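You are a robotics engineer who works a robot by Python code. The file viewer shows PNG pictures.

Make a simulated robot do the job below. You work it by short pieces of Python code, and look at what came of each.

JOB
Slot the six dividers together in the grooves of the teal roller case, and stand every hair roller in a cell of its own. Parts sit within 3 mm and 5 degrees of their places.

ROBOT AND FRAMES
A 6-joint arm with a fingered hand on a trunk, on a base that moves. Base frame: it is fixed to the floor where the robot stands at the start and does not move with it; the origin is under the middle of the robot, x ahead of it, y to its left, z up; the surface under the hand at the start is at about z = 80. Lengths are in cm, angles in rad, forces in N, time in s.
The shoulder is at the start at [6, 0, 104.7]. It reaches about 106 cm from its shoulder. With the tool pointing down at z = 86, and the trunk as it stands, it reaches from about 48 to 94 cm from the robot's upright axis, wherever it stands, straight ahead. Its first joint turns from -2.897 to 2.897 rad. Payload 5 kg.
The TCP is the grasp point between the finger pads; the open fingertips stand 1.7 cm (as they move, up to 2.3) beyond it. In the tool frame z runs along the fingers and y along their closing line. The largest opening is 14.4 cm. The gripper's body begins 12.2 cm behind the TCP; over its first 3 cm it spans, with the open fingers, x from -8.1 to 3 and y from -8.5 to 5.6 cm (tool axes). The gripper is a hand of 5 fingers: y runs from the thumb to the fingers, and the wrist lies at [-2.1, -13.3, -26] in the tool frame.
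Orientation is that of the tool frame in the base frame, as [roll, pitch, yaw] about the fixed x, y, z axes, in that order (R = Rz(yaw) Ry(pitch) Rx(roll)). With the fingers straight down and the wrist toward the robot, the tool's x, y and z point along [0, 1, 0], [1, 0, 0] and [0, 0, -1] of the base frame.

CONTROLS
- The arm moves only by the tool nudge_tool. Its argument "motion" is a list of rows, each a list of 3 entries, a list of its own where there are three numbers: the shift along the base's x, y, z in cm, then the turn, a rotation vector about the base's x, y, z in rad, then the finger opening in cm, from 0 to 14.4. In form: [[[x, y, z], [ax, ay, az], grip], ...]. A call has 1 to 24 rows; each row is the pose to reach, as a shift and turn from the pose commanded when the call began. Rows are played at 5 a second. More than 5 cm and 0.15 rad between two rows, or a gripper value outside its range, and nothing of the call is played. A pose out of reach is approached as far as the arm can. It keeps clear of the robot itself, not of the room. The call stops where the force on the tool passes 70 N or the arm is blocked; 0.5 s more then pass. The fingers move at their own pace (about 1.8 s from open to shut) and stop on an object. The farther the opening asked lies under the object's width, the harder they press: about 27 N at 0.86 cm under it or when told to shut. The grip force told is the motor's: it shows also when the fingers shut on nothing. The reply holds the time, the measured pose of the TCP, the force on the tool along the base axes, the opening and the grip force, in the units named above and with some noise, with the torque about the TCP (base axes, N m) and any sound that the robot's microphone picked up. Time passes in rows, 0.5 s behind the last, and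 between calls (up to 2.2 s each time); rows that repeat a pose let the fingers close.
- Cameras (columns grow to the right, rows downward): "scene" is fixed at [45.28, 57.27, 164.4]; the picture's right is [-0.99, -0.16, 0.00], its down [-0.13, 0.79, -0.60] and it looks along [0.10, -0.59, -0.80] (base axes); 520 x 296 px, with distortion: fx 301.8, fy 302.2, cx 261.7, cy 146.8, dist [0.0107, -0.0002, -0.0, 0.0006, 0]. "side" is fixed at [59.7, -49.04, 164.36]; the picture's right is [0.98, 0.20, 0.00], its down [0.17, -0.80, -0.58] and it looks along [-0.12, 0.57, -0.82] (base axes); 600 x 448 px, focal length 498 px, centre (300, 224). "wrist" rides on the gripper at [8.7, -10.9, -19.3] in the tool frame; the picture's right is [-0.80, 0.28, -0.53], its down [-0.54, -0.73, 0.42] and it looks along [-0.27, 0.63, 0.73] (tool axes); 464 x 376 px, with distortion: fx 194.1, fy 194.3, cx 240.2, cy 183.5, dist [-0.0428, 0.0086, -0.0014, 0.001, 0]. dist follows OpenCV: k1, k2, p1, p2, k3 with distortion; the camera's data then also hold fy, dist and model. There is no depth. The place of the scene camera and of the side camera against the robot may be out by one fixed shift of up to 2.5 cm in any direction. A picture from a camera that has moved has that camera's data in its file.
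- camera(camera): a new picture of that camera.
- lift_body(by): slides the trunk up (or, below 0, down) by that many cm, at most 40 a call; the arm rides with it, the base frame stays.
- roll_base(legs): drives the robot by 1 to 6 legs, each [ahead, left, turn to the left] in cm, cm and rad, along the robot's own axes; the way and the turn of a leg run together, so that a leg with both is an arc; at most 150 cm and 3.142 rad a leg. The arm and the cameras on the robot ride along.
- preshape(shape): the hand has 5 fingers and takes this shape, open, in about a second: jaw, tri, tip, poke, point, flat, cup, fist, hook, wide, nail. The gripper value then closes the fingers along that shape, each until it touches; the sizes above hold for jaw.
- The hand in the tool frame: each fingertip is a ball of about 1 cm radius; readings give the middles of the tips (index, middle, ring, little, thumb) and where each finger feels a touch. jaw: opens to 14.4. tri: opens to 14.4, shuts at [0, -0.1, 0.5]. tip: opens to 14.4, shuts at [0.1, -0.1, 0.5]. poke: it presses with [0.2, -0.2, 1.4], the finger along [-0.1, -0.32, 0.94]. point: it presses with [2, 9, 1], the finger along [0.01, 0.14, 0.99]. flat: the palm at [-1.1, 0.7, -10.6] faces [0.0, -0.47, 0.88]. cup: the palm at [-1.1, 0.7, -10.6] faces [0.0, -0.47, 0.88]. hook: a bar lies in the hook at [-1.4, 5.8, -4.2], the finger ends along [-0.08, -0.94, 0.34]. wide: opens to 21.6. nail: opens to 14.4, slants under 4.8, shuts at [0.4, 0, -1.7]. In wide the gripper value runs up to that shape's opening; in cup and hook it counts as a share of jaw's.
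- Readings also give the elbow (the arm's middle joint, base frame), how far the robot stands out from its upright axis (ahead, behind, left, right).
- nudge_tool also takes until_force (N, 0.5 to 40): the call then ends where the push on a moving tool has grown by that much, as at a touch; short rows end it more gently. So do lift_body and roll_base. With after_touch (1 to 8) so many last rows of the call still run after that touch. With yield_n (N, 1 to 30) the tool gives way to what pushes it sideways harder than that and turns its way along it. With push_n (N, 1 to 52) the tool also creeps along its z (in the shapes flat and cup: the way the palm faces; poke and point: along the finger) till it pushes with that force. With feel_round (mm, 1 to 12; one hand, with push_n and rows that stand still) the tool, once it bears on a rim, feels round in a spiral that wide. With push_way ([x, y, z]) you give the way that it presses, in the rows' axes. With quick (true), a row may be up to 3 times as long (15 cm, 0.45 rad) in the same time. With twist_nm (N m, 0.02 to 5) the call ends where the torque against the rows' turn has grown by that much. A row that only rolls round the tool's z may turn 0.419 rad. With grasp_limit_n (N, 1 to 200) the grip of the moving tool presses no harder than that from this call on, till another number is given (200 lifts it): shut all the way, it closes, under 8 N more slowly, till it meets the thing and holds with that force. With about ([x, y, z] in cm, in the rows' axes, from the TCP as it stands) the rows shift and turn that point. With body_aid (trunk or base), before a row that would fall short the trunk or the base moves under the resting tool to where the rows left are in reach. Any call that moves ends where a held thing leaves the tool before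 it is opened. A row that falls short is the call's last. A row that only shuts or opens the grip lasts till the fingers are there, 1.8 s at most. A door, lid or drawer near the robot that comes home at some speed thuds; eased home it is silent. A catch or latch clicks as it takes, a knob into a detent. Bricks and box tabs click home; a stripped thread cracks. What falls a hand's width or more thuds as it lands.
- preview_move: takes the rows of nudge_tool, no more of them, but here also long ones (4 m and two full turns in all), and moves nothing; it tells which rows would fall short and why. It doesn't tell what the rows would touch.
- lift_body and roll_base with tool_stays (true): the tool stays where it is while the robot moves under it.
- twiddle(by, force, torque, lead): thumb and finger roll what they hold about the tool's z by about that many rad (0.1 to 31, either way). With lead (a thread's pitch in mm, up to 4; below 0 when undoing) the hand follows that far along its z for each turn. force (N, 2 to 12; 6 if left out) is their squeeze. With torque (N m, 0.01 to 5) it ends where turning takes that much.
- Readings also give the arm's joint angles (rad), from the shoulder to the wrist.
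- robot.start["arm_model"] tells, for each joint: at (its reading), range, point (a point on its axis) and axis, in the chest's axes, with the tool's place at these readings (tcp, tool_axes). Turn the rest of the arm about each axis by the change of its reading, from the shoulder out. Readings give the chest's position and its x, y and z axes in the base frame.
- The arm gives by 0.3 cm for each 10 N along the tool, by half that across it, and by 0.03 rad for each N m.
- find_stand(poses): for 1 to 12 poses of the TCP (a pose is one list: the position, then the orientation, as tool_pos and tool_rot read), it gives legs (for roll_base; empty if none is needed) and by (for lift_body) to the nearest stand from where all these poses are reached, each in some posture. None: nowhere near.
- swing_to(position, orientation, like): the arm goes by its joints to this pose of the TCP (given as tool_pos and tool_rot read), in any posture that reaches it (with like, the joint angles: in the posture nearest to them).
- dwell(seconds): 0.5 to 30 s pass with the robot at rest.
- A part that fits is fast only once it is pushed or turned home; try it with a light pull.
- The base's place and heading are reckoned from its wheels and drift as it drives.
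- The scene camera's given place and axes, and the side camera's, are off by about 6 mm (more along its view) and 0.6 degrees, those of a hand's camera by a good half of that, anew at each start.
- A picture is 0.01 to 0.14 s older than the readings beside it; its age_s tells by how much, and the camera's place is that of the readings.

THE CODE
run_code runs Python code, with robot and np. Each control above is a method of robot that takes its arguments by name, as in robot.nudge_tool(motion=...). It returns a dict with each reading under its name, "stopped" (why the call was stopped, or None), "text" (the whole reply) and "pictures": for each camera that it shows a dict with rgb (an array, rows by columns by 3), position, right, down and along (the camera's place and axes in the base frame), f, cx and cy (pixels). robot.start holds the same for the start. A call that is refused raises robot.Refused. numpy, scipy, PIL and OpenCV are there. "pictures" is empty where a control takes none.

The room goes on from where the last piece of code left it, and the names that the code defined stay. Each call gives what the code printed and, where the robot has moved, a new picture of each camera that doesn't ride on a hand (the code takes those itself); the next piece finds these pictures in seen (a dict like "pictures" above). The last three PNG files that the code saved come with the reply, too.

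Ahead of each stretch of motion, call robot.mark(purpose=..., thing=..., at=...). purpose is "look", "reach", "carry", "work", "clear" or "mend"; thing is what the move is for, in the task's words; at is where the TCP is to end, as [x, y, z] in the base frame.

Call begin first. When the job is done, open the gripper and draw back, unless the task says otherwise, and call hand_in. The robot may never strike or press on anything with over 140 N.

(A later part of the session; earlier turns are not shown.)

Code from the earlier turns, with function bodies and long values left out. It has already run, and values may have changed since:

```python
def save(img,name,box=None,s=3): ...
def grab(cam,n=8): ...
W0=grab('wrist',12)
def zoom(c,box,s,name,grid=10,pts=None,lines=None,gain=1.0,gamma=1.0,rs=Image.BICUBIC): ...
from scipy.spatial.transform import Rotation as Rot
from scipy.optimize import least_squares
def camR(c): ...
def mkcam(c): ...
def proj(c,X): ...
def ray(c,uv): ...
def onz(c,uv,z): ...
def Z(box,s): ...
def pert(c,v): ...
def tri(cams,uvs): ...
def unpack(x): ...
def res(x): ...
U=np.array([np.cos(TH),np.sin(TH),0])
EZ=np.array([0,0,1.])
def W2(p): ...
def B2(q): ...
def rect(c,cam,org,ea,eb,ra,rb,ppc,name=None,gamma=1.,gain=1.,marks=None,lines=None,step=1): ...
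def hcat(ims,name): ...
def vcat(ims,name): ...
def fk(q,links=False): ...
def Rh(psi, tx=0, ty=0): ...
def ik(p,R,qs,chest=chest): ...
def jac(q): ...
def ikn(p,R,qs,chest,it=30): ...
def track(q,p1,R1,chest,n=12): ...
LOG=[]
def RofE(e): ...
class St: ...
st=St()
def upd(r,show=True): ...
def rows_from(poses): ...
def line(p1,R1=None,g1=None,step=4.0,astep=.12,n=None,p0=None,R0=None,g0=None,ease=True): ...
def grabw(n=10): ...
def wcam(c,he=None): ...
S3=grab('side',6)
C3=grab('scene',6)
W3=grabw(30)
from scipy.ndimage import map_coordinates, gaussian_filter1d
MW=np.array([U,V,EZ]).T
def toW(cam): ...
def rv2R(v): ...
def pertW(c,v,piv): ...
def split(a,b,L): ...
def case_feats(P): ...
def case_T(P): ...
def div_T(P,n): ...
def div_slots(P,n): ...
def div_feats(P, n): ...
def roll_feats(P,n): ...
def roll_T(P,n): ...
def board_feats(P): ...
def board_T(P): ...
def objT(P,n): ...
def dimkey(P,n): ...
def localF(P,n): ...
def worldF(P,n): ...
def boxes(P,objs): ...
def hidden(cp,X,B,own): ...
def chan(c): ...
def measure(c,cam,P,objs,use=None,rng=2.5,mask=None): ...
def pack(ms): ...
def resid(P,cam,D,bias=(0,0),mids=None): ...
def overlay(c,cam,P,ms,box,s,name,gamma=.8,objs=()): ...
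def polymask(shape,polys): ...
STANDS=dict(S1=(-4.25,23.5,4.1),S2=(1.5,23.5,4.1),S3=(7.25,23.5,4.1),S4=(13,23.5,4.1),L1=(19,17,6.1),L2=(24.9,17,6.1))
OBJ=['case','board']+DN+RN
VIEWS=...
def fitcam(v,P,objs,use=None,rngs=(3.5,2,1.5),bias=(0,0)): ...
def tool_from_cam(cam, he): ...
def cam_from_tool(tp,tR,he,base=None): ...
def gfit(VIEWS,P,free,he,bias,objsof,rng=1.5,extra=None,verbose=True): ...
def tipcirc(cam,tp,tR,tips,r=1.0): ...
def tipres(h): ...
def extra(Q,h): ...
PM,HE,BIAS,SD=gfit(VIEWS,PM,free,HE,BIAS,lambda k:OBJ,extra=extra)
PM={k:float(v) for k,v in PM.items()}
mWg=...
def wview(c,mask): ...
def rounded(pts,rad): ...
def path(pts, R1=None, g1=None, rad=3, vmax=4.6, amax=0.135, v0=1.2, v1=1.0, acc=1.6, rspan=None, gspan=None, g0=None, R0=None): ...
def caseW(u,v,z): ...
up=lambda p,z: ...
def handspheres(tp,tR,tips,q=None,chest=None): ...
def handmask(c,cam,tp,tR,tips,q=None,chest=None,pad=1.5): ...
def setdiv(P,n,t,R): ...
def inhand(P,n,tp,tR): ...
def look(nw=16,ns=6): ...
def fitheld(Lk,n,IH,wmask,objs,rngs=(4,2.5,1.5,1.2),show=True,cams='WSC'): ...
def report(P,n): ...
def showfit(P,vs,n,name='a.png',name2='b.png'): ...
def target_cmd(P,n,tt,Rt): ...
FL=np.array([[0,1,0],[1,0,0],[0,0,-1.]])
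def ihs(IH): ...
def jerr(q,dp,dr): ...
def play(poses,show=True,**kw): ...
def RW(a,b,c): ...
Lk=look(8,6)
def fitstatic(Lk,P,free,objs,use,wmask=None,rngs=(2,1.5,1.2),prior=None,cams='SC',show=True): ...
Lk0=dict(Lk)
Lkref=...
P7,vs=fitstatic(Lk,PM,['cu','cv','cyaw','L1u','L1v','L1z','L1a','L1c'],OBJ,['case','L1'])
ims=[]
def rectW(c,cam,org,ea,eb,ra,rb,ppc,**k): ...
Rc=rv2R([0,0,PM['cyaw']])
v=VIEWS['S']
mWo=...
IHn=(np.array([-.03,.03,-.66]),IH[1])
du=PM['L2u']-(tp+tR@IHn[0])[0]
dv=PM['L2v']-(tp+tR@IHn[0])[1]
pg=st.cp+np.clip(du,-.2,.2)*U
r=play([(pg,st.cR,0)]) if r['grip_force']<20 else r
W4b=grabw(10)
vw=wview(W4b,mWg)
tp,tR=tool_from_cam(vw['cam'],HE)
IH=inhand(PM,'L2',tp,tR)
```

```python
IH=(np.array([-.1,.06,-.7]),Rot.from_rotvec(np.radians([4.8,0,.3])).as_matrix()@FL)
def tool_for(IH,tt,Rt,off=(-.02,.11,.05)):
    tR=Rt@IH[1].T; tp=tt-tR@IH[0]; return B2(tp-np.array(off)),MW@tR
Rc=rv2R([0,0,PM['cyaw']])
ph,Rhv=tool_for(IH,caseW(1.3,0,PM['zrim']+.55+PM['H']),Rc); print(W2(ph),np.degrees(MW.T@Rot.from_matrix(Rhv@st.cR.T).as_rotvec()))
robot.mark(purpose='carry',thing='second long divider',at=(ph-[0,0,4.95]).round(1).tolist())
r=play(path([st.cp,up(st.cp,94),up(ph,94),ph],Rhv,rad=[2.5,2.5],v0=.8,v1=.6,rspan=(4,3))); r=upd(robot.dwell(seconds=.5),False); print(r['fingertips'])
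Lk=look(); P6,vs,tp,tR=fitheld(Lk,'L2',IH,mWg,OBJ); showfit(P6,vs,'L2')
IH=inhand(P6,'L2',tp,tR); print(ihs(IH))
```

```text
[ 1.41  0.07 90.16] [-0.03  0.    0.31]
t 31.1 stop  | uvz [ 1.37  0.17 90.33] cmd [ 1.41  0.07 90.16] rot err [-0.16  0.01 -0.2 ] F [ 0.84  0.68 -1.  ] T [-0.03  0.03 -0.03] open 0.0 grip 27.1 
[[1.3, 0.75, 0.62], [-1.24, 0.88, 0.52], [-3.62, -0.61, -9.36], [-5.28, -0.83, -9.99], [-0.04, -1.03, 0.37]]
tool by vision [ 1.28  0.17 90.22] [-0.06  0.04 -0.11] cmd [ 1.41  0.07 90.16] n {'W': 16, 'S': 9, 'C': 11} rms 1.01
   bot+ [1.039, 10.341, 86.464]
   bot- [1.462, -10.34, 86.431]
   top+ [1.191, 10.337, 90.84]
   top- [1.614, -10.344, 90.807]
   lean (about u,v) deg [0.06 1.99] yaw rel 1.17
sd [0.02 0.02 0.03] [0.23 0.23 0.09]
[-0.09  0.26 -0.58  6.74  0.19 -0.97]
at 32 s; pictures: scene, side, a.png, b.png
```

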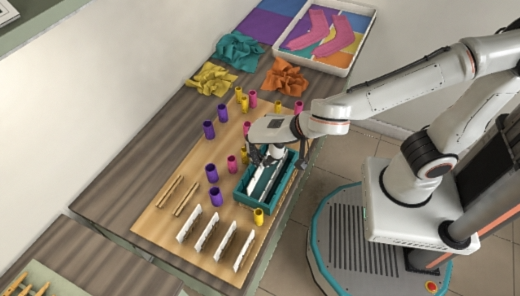

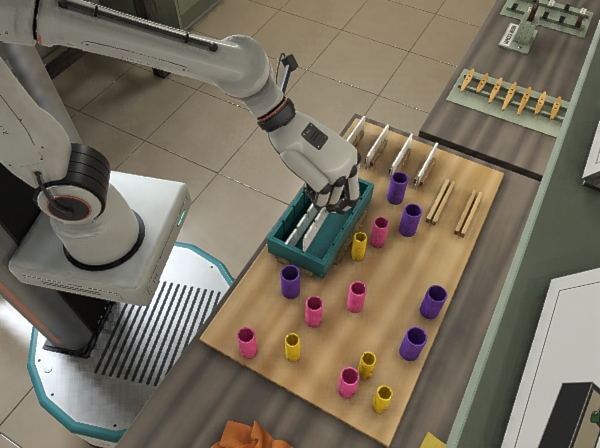

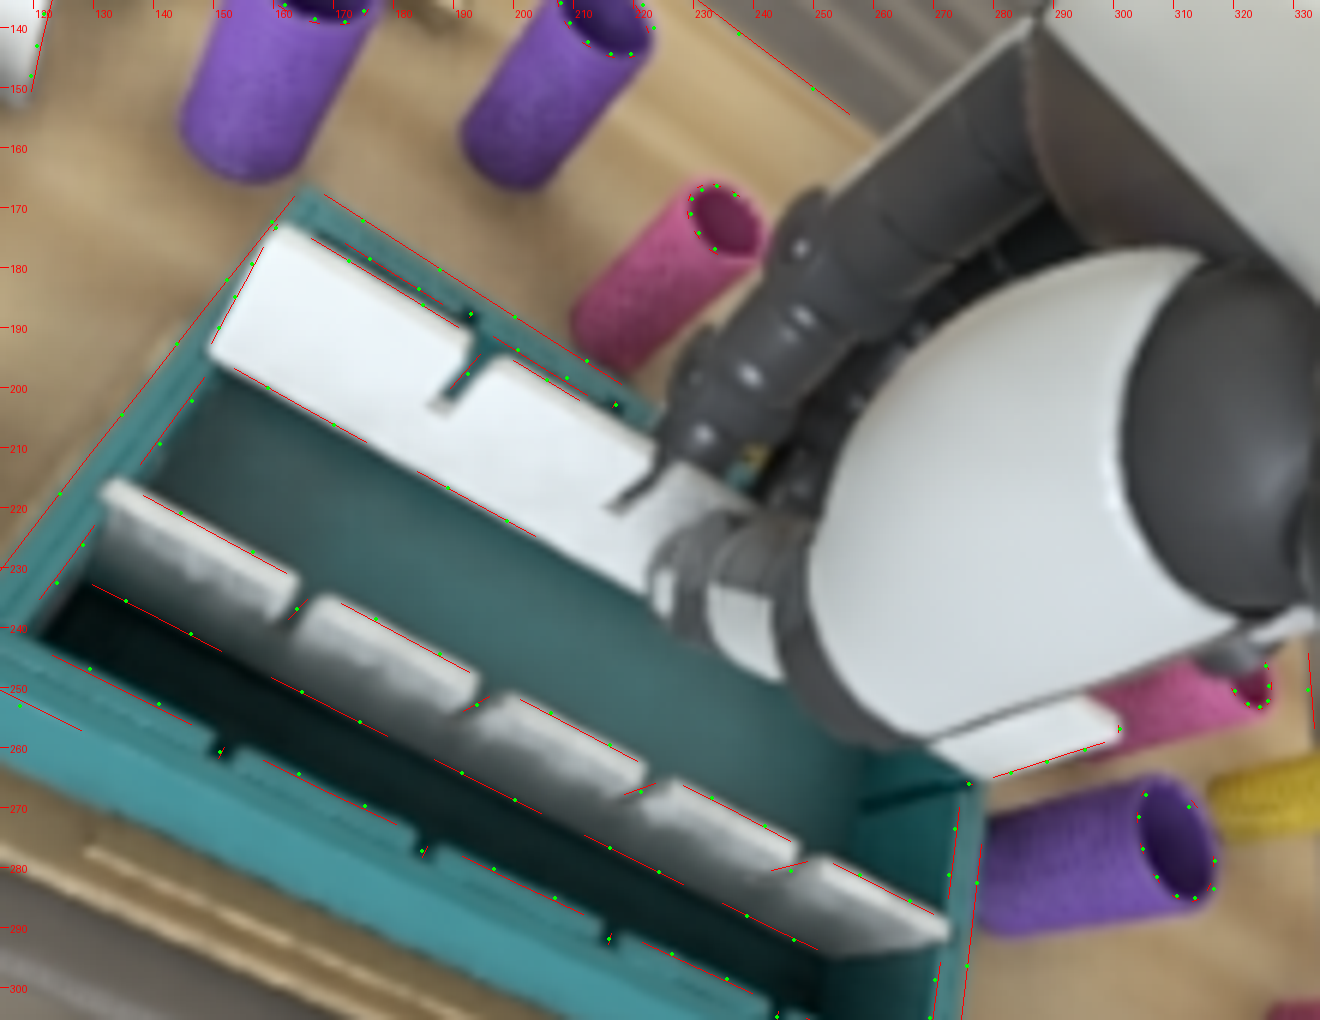

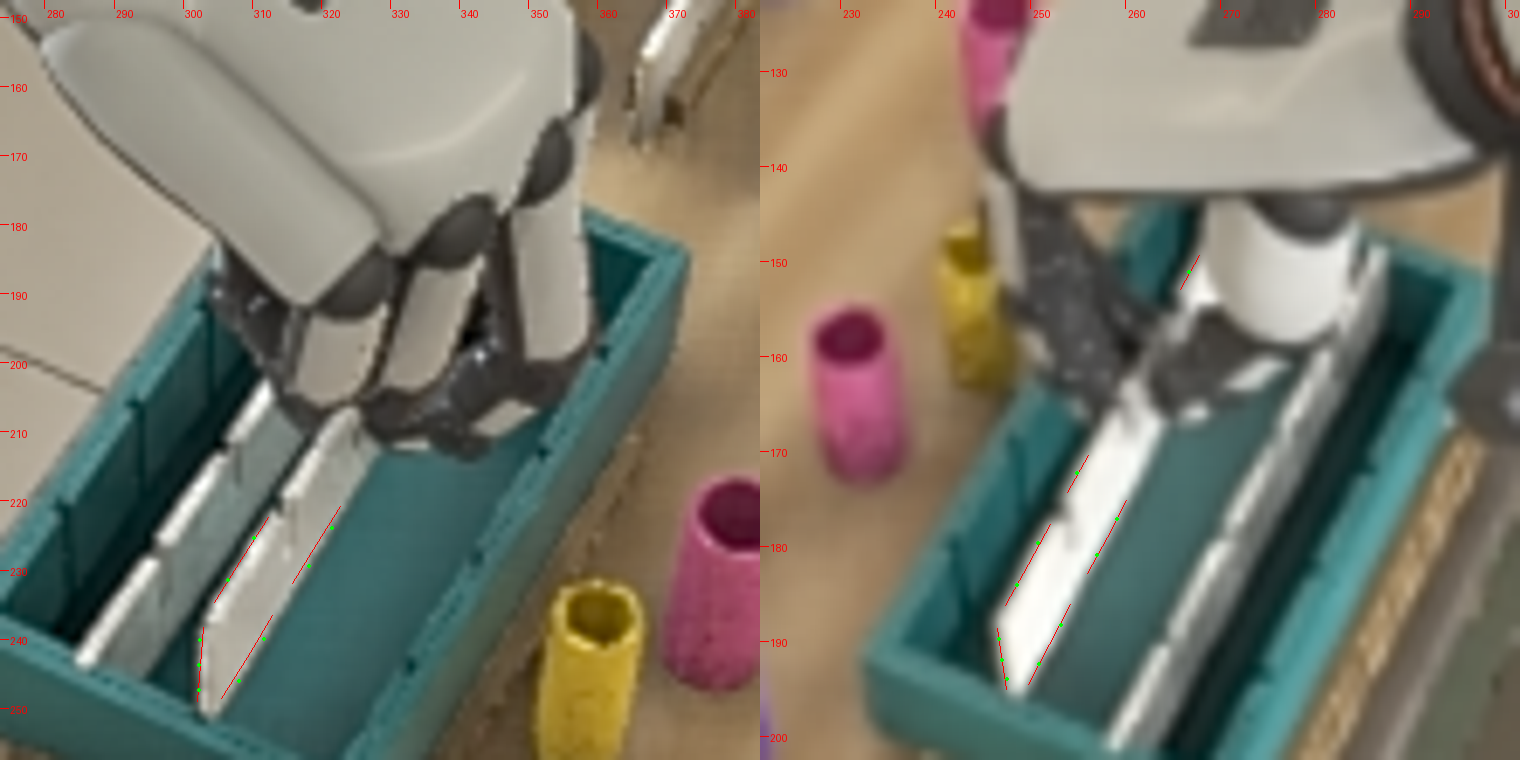

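```python
def trim(P,n,tt,Rt,objs,wmask,nrow=2):
    global IH,Lk,vs,tp,tR
    p1,R1=target_cmd(P,n,tt,Rt)
    r=play(line(p1,R1,n=nrow,ease=False)+[(p1,R1,st.g)]); print(r['fingertips'])
    Lk=look(); P,vs,tp,tR=fitheld(Lk,n,IH,wmask,objs,rngs=(3.5,2,1.2)); IH=inhand(P,n,tp,tR); print(ihs(IH)); return P
P6=trim(P6,'L2',caseW(1.3,0,PM['zrim']+.2+PM['H']),Rc,OBJ,mWg); showfit(P6,vs,'L2')
```

```text
t 32.3 stop  | uvz [ 1.37  0.18 89.93] cmd [ 1.33  0.08 89.9 ] rot err [ 0.07 -0.01  0.34] F [-0.09  0.29  0.3 ] T [-0.01  0.05 -0.03] open 0.0 grip 26.9 
[[1.3, 0.75, 0.62], [-1.24, 0.88, 0.52], [-3.62, -0.61, -9.36], [-5.28, -0.83, -9.99], [-0.04, -1.03, 0.37]]
tool by vision [ 1.26  0.15 89.98] [ 0.07 -0.07  0.21] cmd [ 1.33  0.08 89.9 ] n {'W': 16, 'S': 10, 'C': 11} rms 0.93
   bot+ [1.24, 10.328, 86.328]
   bot- [1.507, -10.354, 86.156]
   top+ [1.19, 10.291, 90.706]
   top- [1.457, -10.391, 90.534]
   lean (about u,v) deg [ 0.48 -0.66] yaw rel 0.74
sd [0.02 0.02 0.03] [0.24 0.24 0.11]
[-0.12  0.24 -0.62  6.21  0.57 -1.37]
at 32 s; pictures: scene, side, a.png, b.png
```

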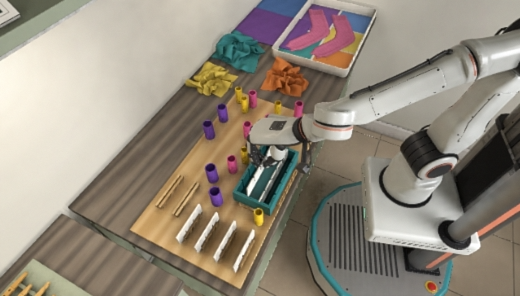

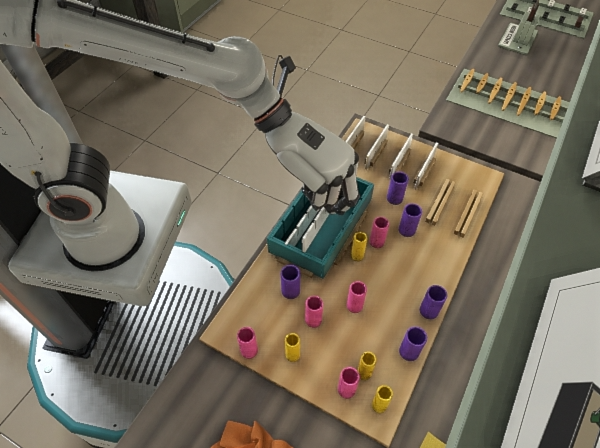

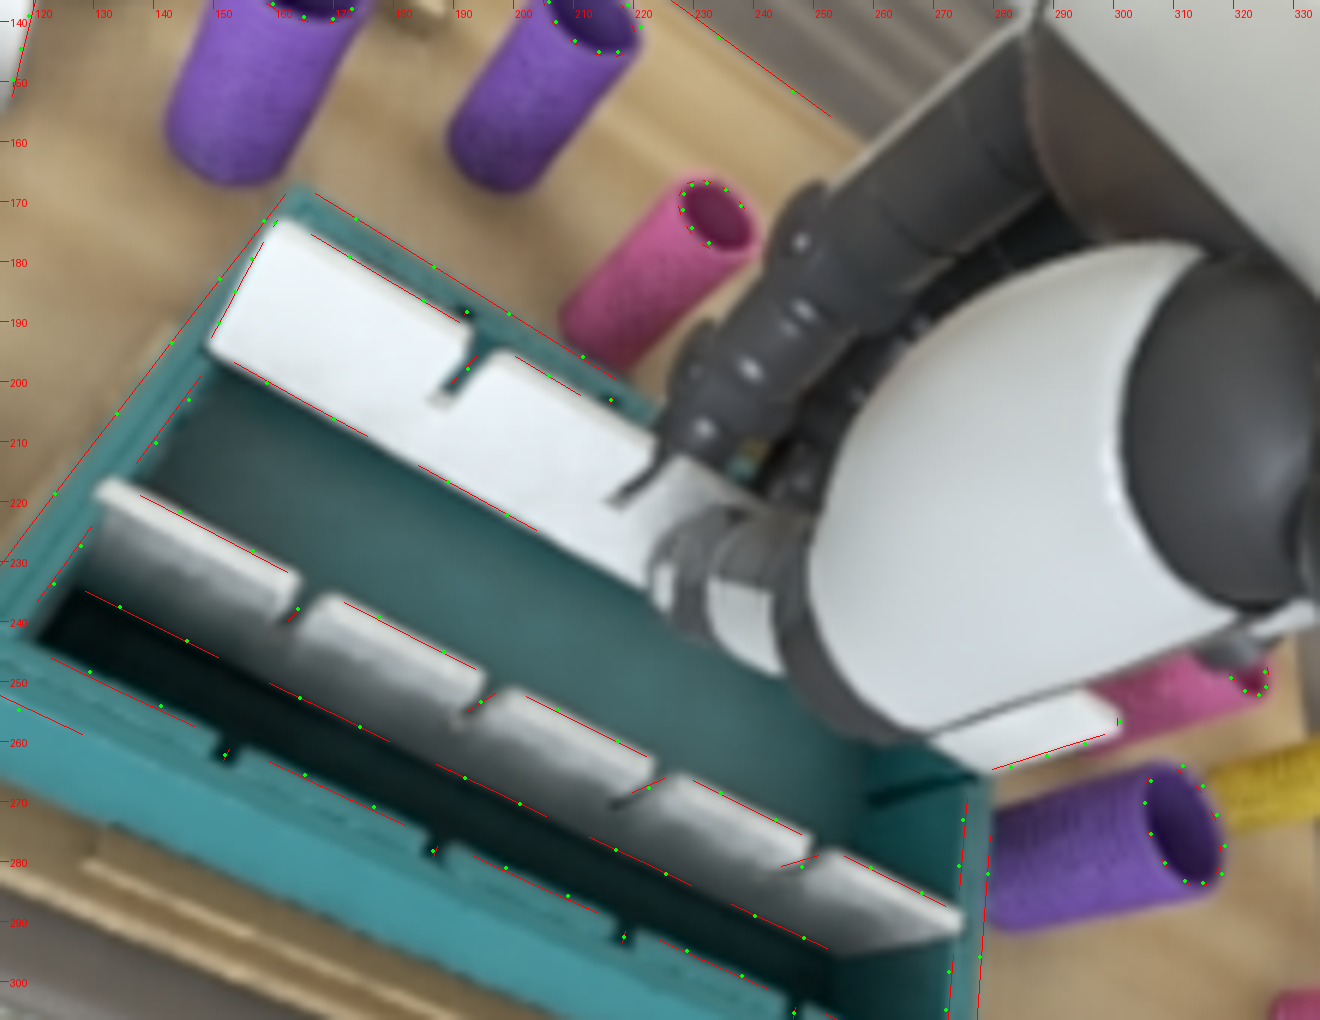

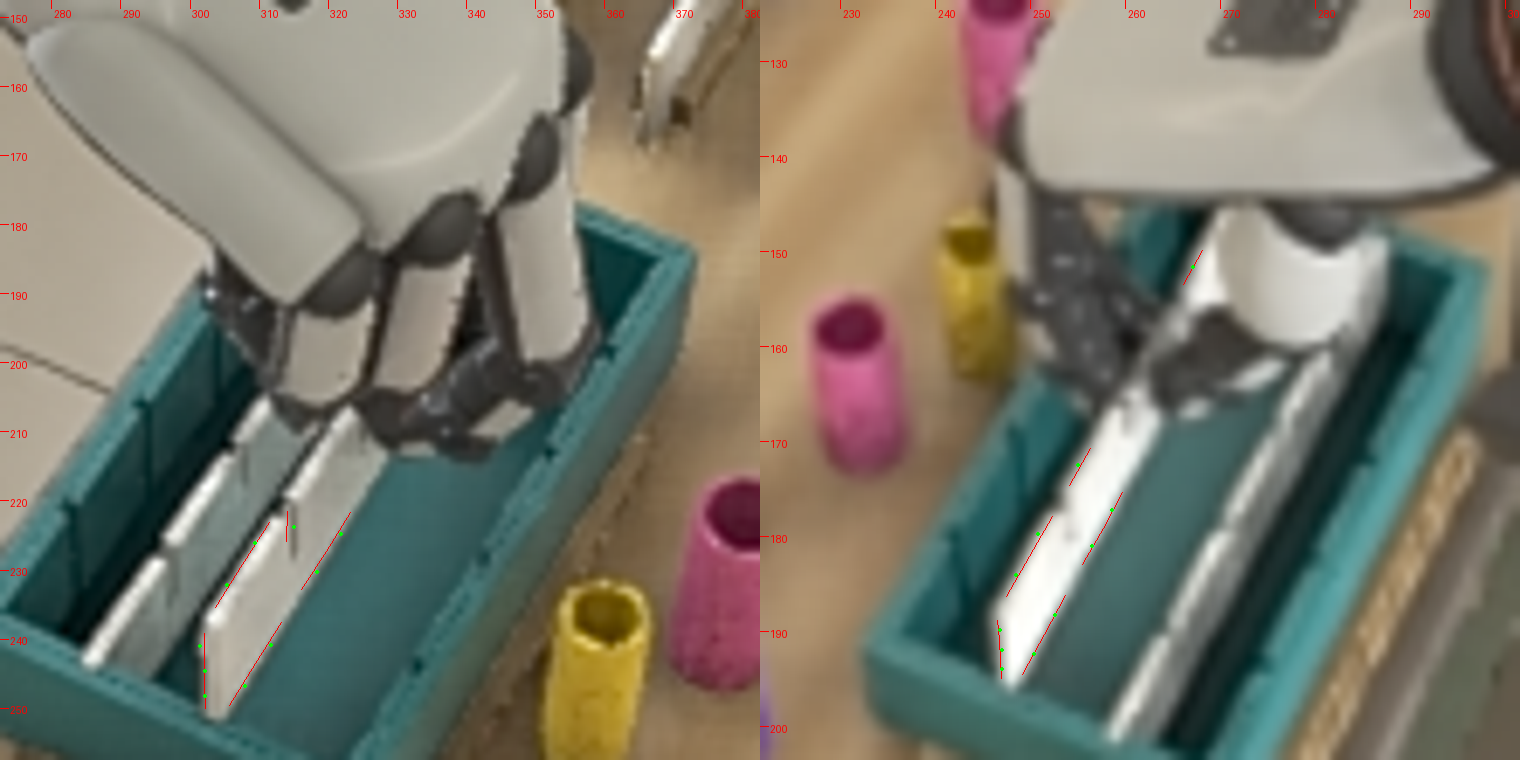

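```python
def tool_for(IH,tt,Rt,off=(-.06,.11,.05),roff=(.05,.03,-.13)):
    tR=Rt@IH[1].T; tp=tt-tR@IH[0]; return B2(tp-np.array(off)),RW(*roff).T@MW@tR
p0,R0=tool_for(IH,caseW(1.3,0,PM['zrim']+.25+PM['H']),Rc); print(W2(p0)-W2(st.cp),np.degrees(MW.T@Rot.from_matrix(R0@st.cR.T).as_rotvec()))
robot.mark(purpose='work',thing='second long divider',at=(p0-[0,0,4.65]).round(1).tolist())
poses=[(p0-[0,0,d],R0,0) for d in (0,.12,.25,.4,.6,.9,1.3,1.8,2.3,2.8,3.3,3.8,4.2,4.45,4.65,4.8,4.95)]
r=play(poses,until_force=4); print(r['fingertips'],r['touch'])
Lk=look(); P6,vs,tp,tR=fitheld(Lk,'L2',IH,mWg,OBJ,rngs=(3,1.5,1.2)); showfit(P6,vs,'L2')
print(ihs(inhand(P6,'L2',tp,tR)))
```

```text
[-0.05  0.01  0.03] [-0.46  0.55 -0.4 ]
t 35.8 stop stopped in row 15: the force on the tool changed by as much as was ask | uvz [ 1.28  0.13 85.68] cmd [ 1.29  0.09 85.68] rot err [ 0.31 -0.04  0.16] F [-0.93  0.97 -0.3 ] T [ 0.03 -0.01 -0.02] open 0.0 grip 26.7 
[[1.13, 0.79, 0.58], [-1.24, 0.88, 0.52], [-3.62, -0.61, -9.36], [-5.28, -0.83, -9.99], [-0.04, -1.03, 0.37]] [[1.11, 0.13, 0.48], [-1.33, 0.19, 0.44], None, None, [-0.04, -0.2, 0.52]]
tool by vision [ 1.21  0.2  85.61] [ 0.26 -0.12  0.06] cmd [ 1.29  0.09 85.68] n {'W': 10, 'S': 5, 'C': 6} rms 0.78
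   bot+ [1.435, 10.284, 81.784]
   bot- [1.237, -10.4, 81.844]
   top+ [1.478, 10.296, 86.162]
   top- [1.28, -10.388, 86.222]
   lean (about u,v) deg [-0.16  0.56] yaw rel -0.55
sd [0.03 0.03 0.04] [0.26 0.23 0.19]
[-0.16  0.33 -0.55  6.91  0.14 -0.65]
at 36 s; pictures: scene, side, a.png, b.png
```

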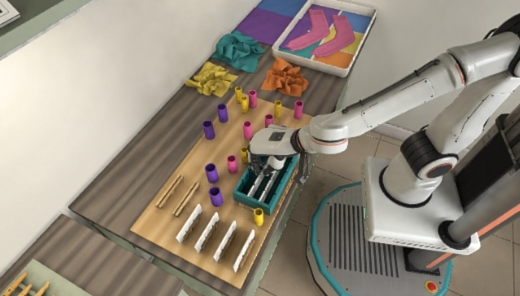

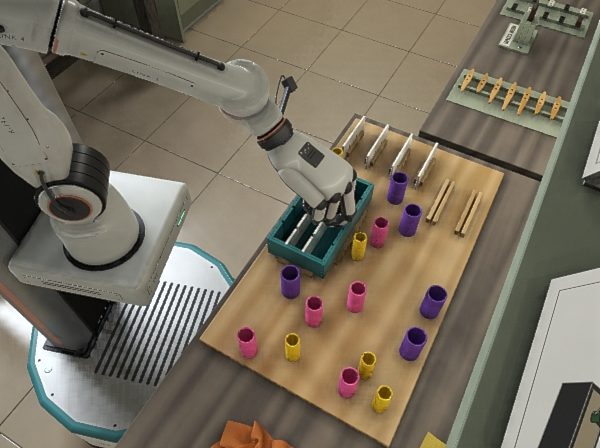

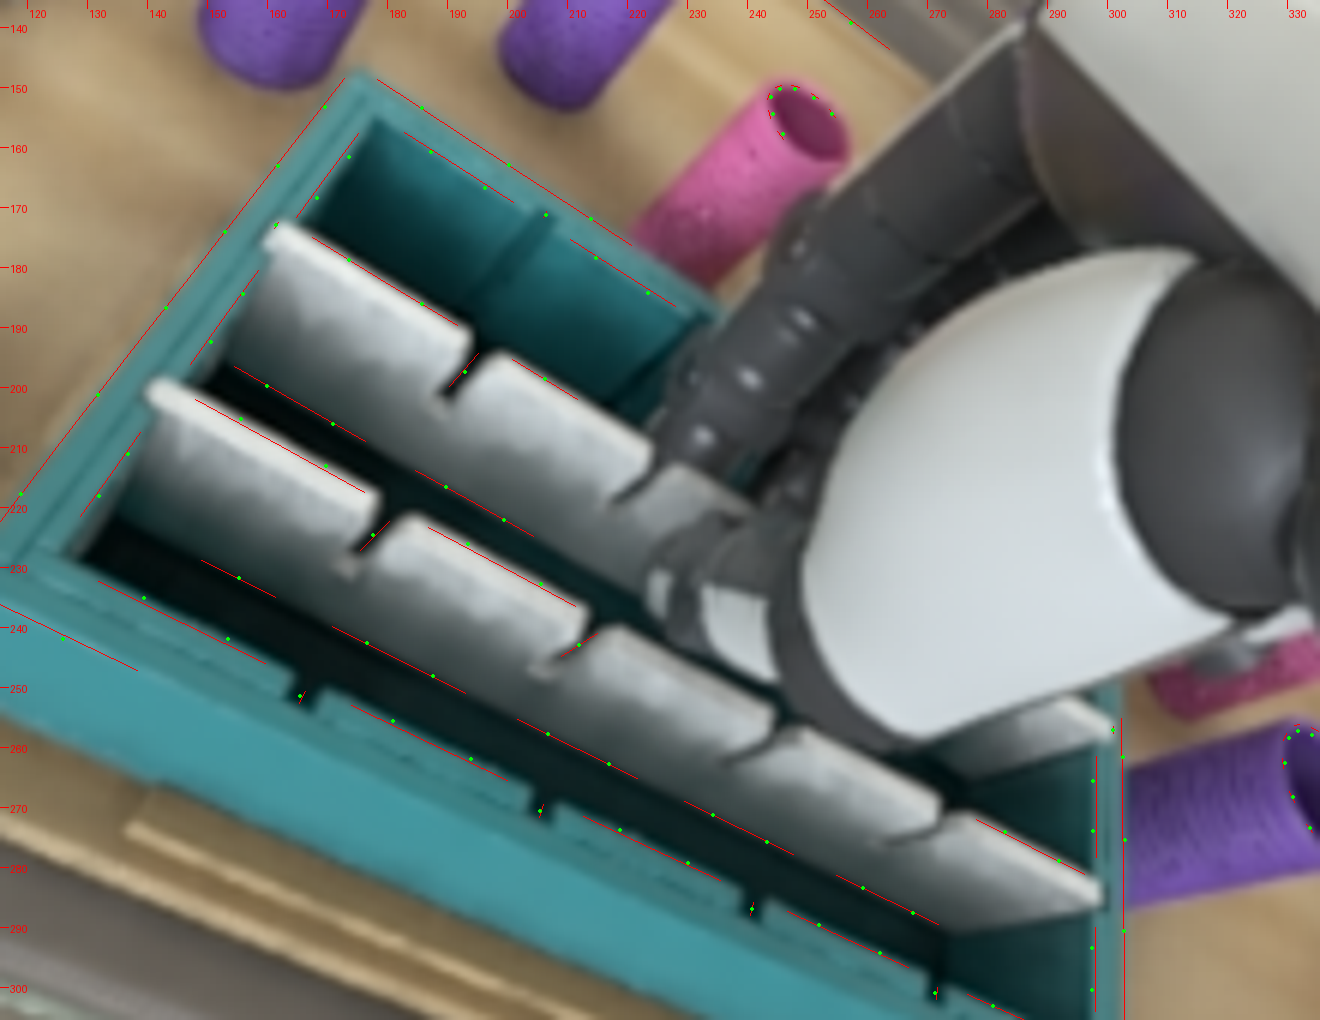

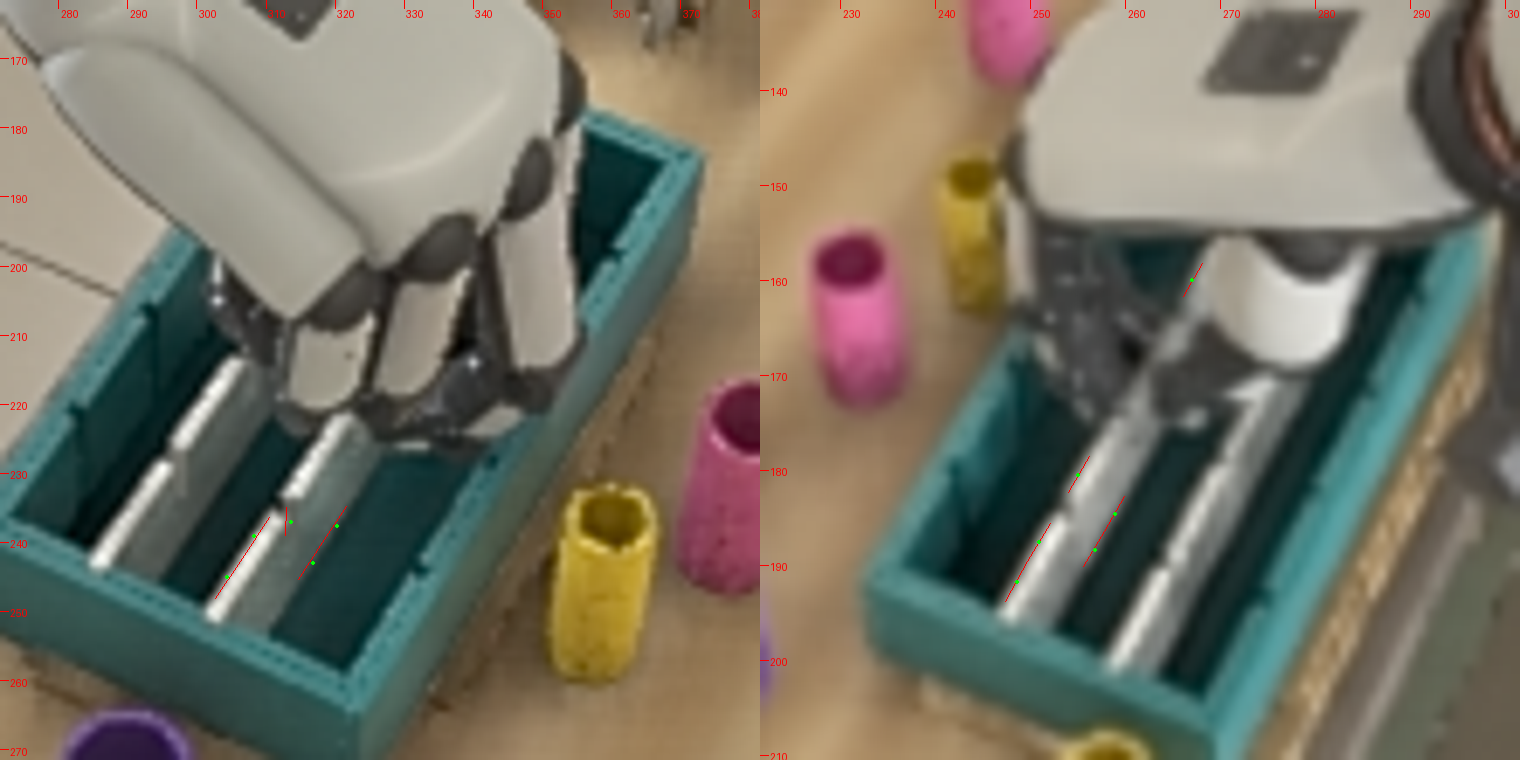

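```python
pd=st.cp-[0,0,.17]
r=play([(pd,st.cR,0),(pd,st.cR,0),(pd,st.cR,1.0)]); print(r['fingertips'],r.get('touch'))
robot.mark(purpose='clear',thing='second long divider',at=up(st.cp,89).round(1).tolist())
setdiv(PM,'L2',caseW(1.3,-.04,86.0),Rc)
IHs=(np.array([0,.17,-.22]),Rot.from_rotvec(np.radians([6.5,0,-.3])).as_matrix()@FL)
def reach_short(n,zt=91.5):
    t,R=div_T(PM,n); pg,Rg=tool_for(IHs,t,rv2R([0,0,PM['cyaw']]),off=(0,.08,.02),roff=(0,0,0))
    robot.mark(purpose='reach',thing='short divider',at=pg.round(1).tolist())
    poses=path([st.cp,up(st.cp,zt),up(pg,zt),pg],Rg,2.0,rad=[2.5,3],v0=.9,v1=.8,rspan=(2.5,4),gspan=(2.5,8)); print(len(poses))
    return play(poses)
r=reach_short('S1')
Lk=look(10,6); zoom(Lk['W'],(110,130,340,320),5,'a.png')
hcat([zoom(Lk['S'],(255,100,400,290),5,None),zoom(Lk['C'],(195,125,310,285),6,None)],'b.png')
vw=wview(Lk['W'],mWo); fitcam(vw,PM,OBJ,bias=BIAS[2]); tp,tR=tool_from_cam(vw['cam'],HE); print(tp,np.degrees(Rot.from_matrix(tR@(MW.T@st.cR).T).as_rotvec()),len(vw['ms']),ihs(inhand(PM,'S1',tp,tR)))
```

```text
t 37.7 stop  | uvz [ 1.26  0.12 85.65] cmd [ 1.29  0.09 85.51] rot err [ 0.25 -0.21  0.1 ] F [-5.12 -0.01  2.5 ] T [-0.02 -0.1  -0.02] open 1.04 grip 0.0 
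[[1.22, 1.42, 0.6], [-1.31, 1.08, 0.39], [-3.62, -0.61, -9.36], [-5.28, -0.83, -9.99], [-0.14, -1.41, 0.29]] [None, [-1.22, 4.08, -0.16], None, None, [0.0, -3.33, -1.02]]
10
t 40.2 stop  | uvz [-4.18 23.64 84.94] cmd [-4.26 23.39 85.03] rot err [-0.13  0.22 -0.01] F [0.04 0.22 0.  ] T [0.   0.   0.02] open 1.89 grip 0.0 
[-4.17 23.42 84.9 ] [ 0.44 -0.01  0.06] 56 [ 0.05  0.1  -0.38  6.56 -0.44 -0.26]
at 40 s; pictures: scene, side, a.png, b.png
```

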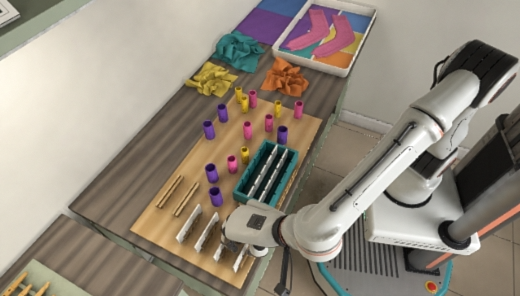

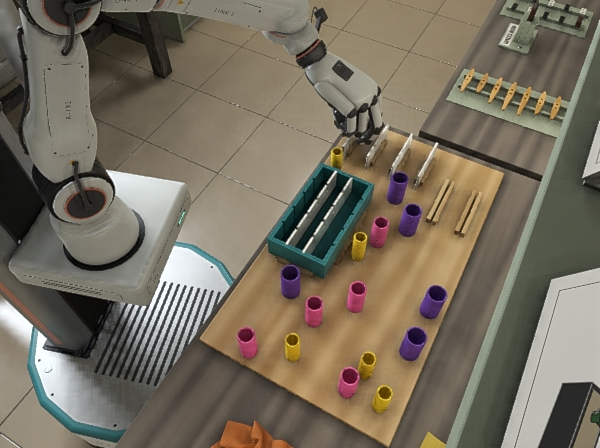

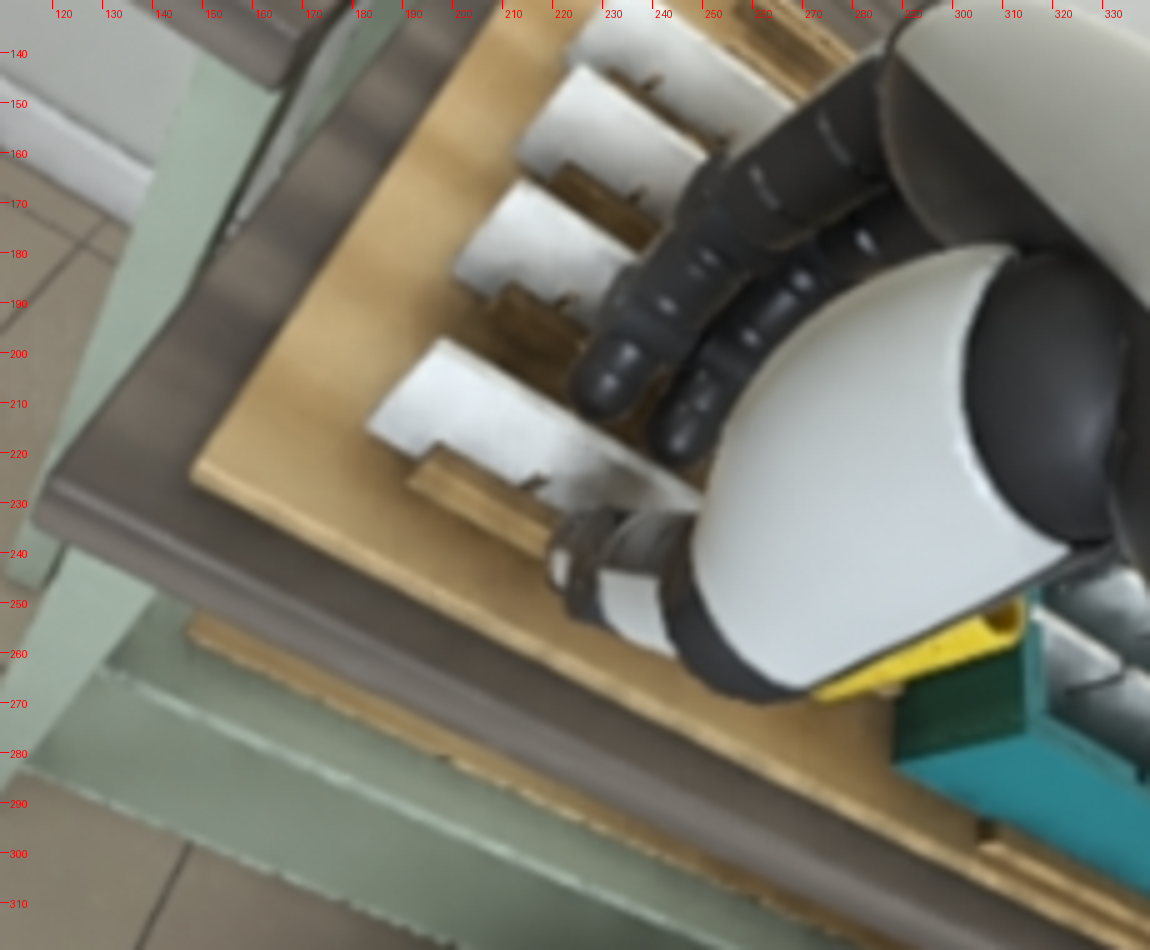

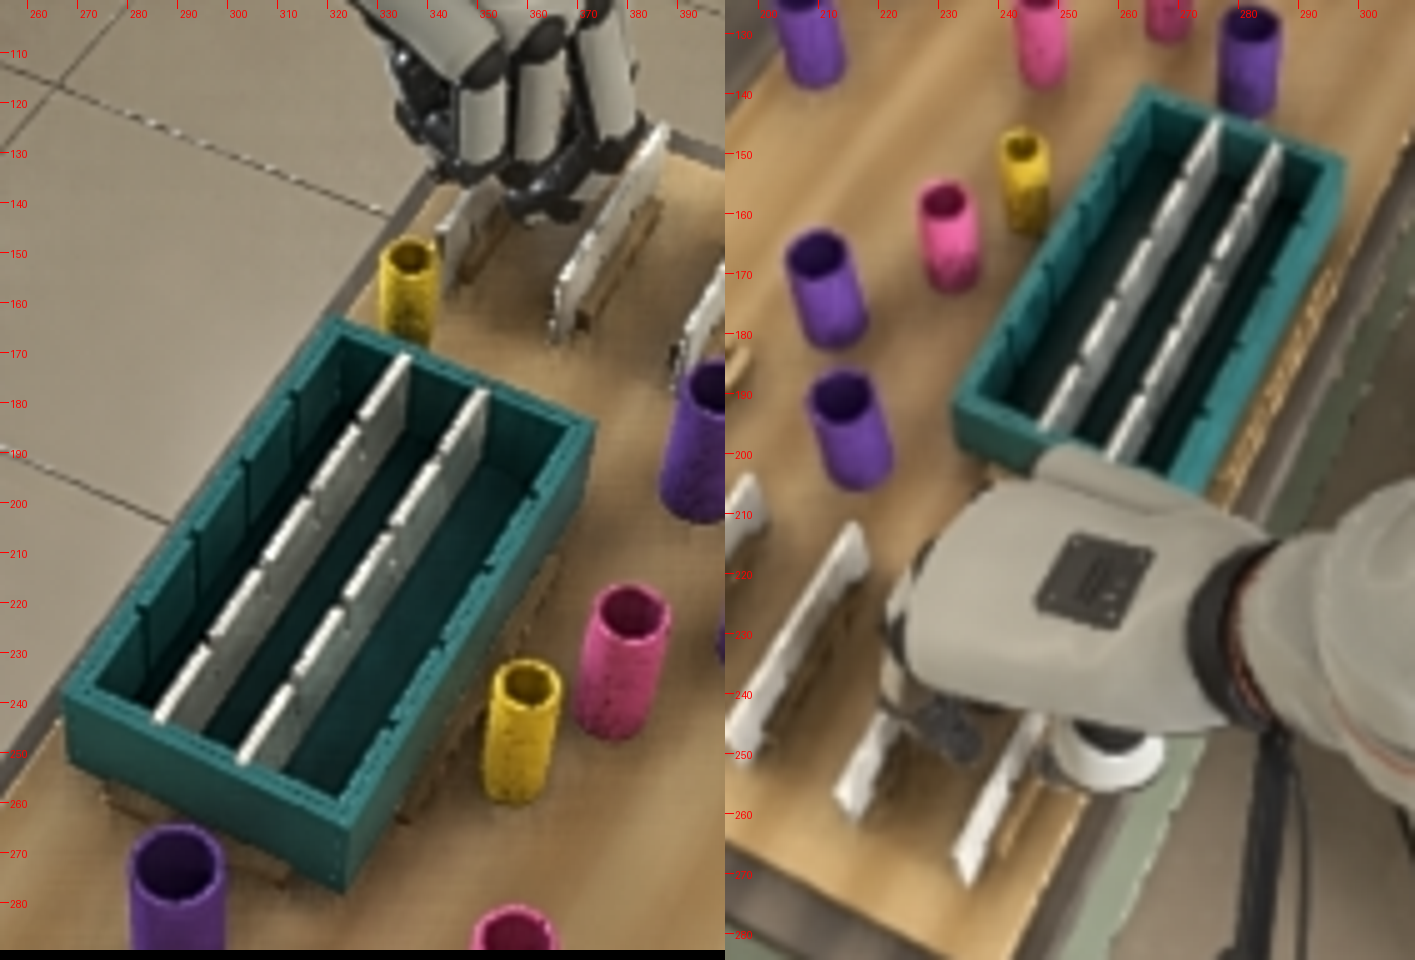

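```python
P7,vs=fitstatic(Lk,PM,['cu','cv','cyaw','L1u','L1z','L1a','L1c','L2u','L2z','L2a','L2c'],OBJ,['case','L1','L2']); report(P7,'L1'); report(P7,'L2')
PM.update({k:P7[k] for k in('cu','cv','cyaw')}); Rc=rv2R([0,0,PM['cyaw']])
setdiv(PM,'L1',caseW(-2.3,0,86.0),Rc); setdiv(PM,'L2',caseW(1.3,0,86.0),Rc)
gl=[[(v,-7),(v,-6.2)] for v in(-6.15,-2.05,2.05,6.15)]+[[(v,6.2),(v,7)] for v in(-6.15,-2.05,2.05,6.15)]
a=rectW(Lk['S'],VIEWS['S']['cam'],caseW(0,0,86.0),Rc[:,1],-Rc[:,0],(-12,12),(-7,7),55,gamma=.8,lines=gl)
b=rectW(Lk['C'],VIEWS['C']['cam'],caseW(0,0,86.0),Rc[:,1],-Rc[:,0],(-12,12),(-7,7),55,gamma=.8,lines=gl)
vcat([a,b],'a.png')
vcat([rectW(Lk['W'],vw['cam'],[PM[n+'u']-.2,PM[n+'v'],0],[0,1,0],EZ,(-7,7),(80,87),45) for n in('S1','S2','S3','S4')],'b.png')
def slot_v(c,cam,u,z=86.0):
    out=[]
    for v0 in(-6.15,-2.05,2.05,6.15):
        s=np.arange(-1.2,1.2,.02); X=np.array([[caseW(u+du,v0+t,z) for t in s] for du in(-.05,0,.05)]); uv=proj(cam,X)
        pr=map_coordinates(chan(c)['R'],[uv[...,1],uv[...,0]],order=3,prefilter=False).mean(0)
        top=np.median(np.r_[pr[:20],pr[-20:]]); w=np.clip(top*.9-pr,0,None)*(np.abs(s)<.7); out.append((s*w).sum()/max(w.sum(),1e-6))
    return np.array(out)
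for k in 'SC':
    for u in(-2.3,1.3): print(k,u,slot_v(Lk[k],VIEWS[k]['cam'],u))
```

```text
{'cu': (0.18, 0.005), 'cv': (0.0409, 0.007), 'cyaw': (-0.0025, 0.001), 'L1u': (-2.0675, 0.012), 'L1z': (86.0957, 0.038), 'L1a': (0.0013, 0.006), 'L1c': (-0.0055, 0.002), 'L2u': (1.4958, 0.01), 'L2z': (86.0993, 0.036), 'L2a': (-0.0022, 0.006), 'L2c': (-0.0046, 0.002)}
   bot+ [-2.217, 10.399, 81.731]
   bot- [-2.278, -10.286, 81.703]
   top+ [-2.217, 10.393, 86.11]
   top- [-2.278, -10.292, 86.082]
   lean (about u,v) deg [0.08 0.  ] yaw rel -0.17
   bot+ [1.338, 10.338, 81.698]
   bot- [1.294, -10.347, 81.744]
   top+ [1.338, 10.348, 86.076]
   top- [1.294, -10.337, 86.122]
   lean (about u,v) deg [-0.13  0.  ] yaw rel -0.12
S -2.3 [-0.03  0.   -0.05  0.03]
S 1.3 [-0.01 -0.08 -0.09  0.02]
C -2.3 [0.02 0.16 0.14 0.11]
C 1.3 [-0.   -0.09 -0.08 -0.04]
at 40 s; pictures: a.png, b.png
```

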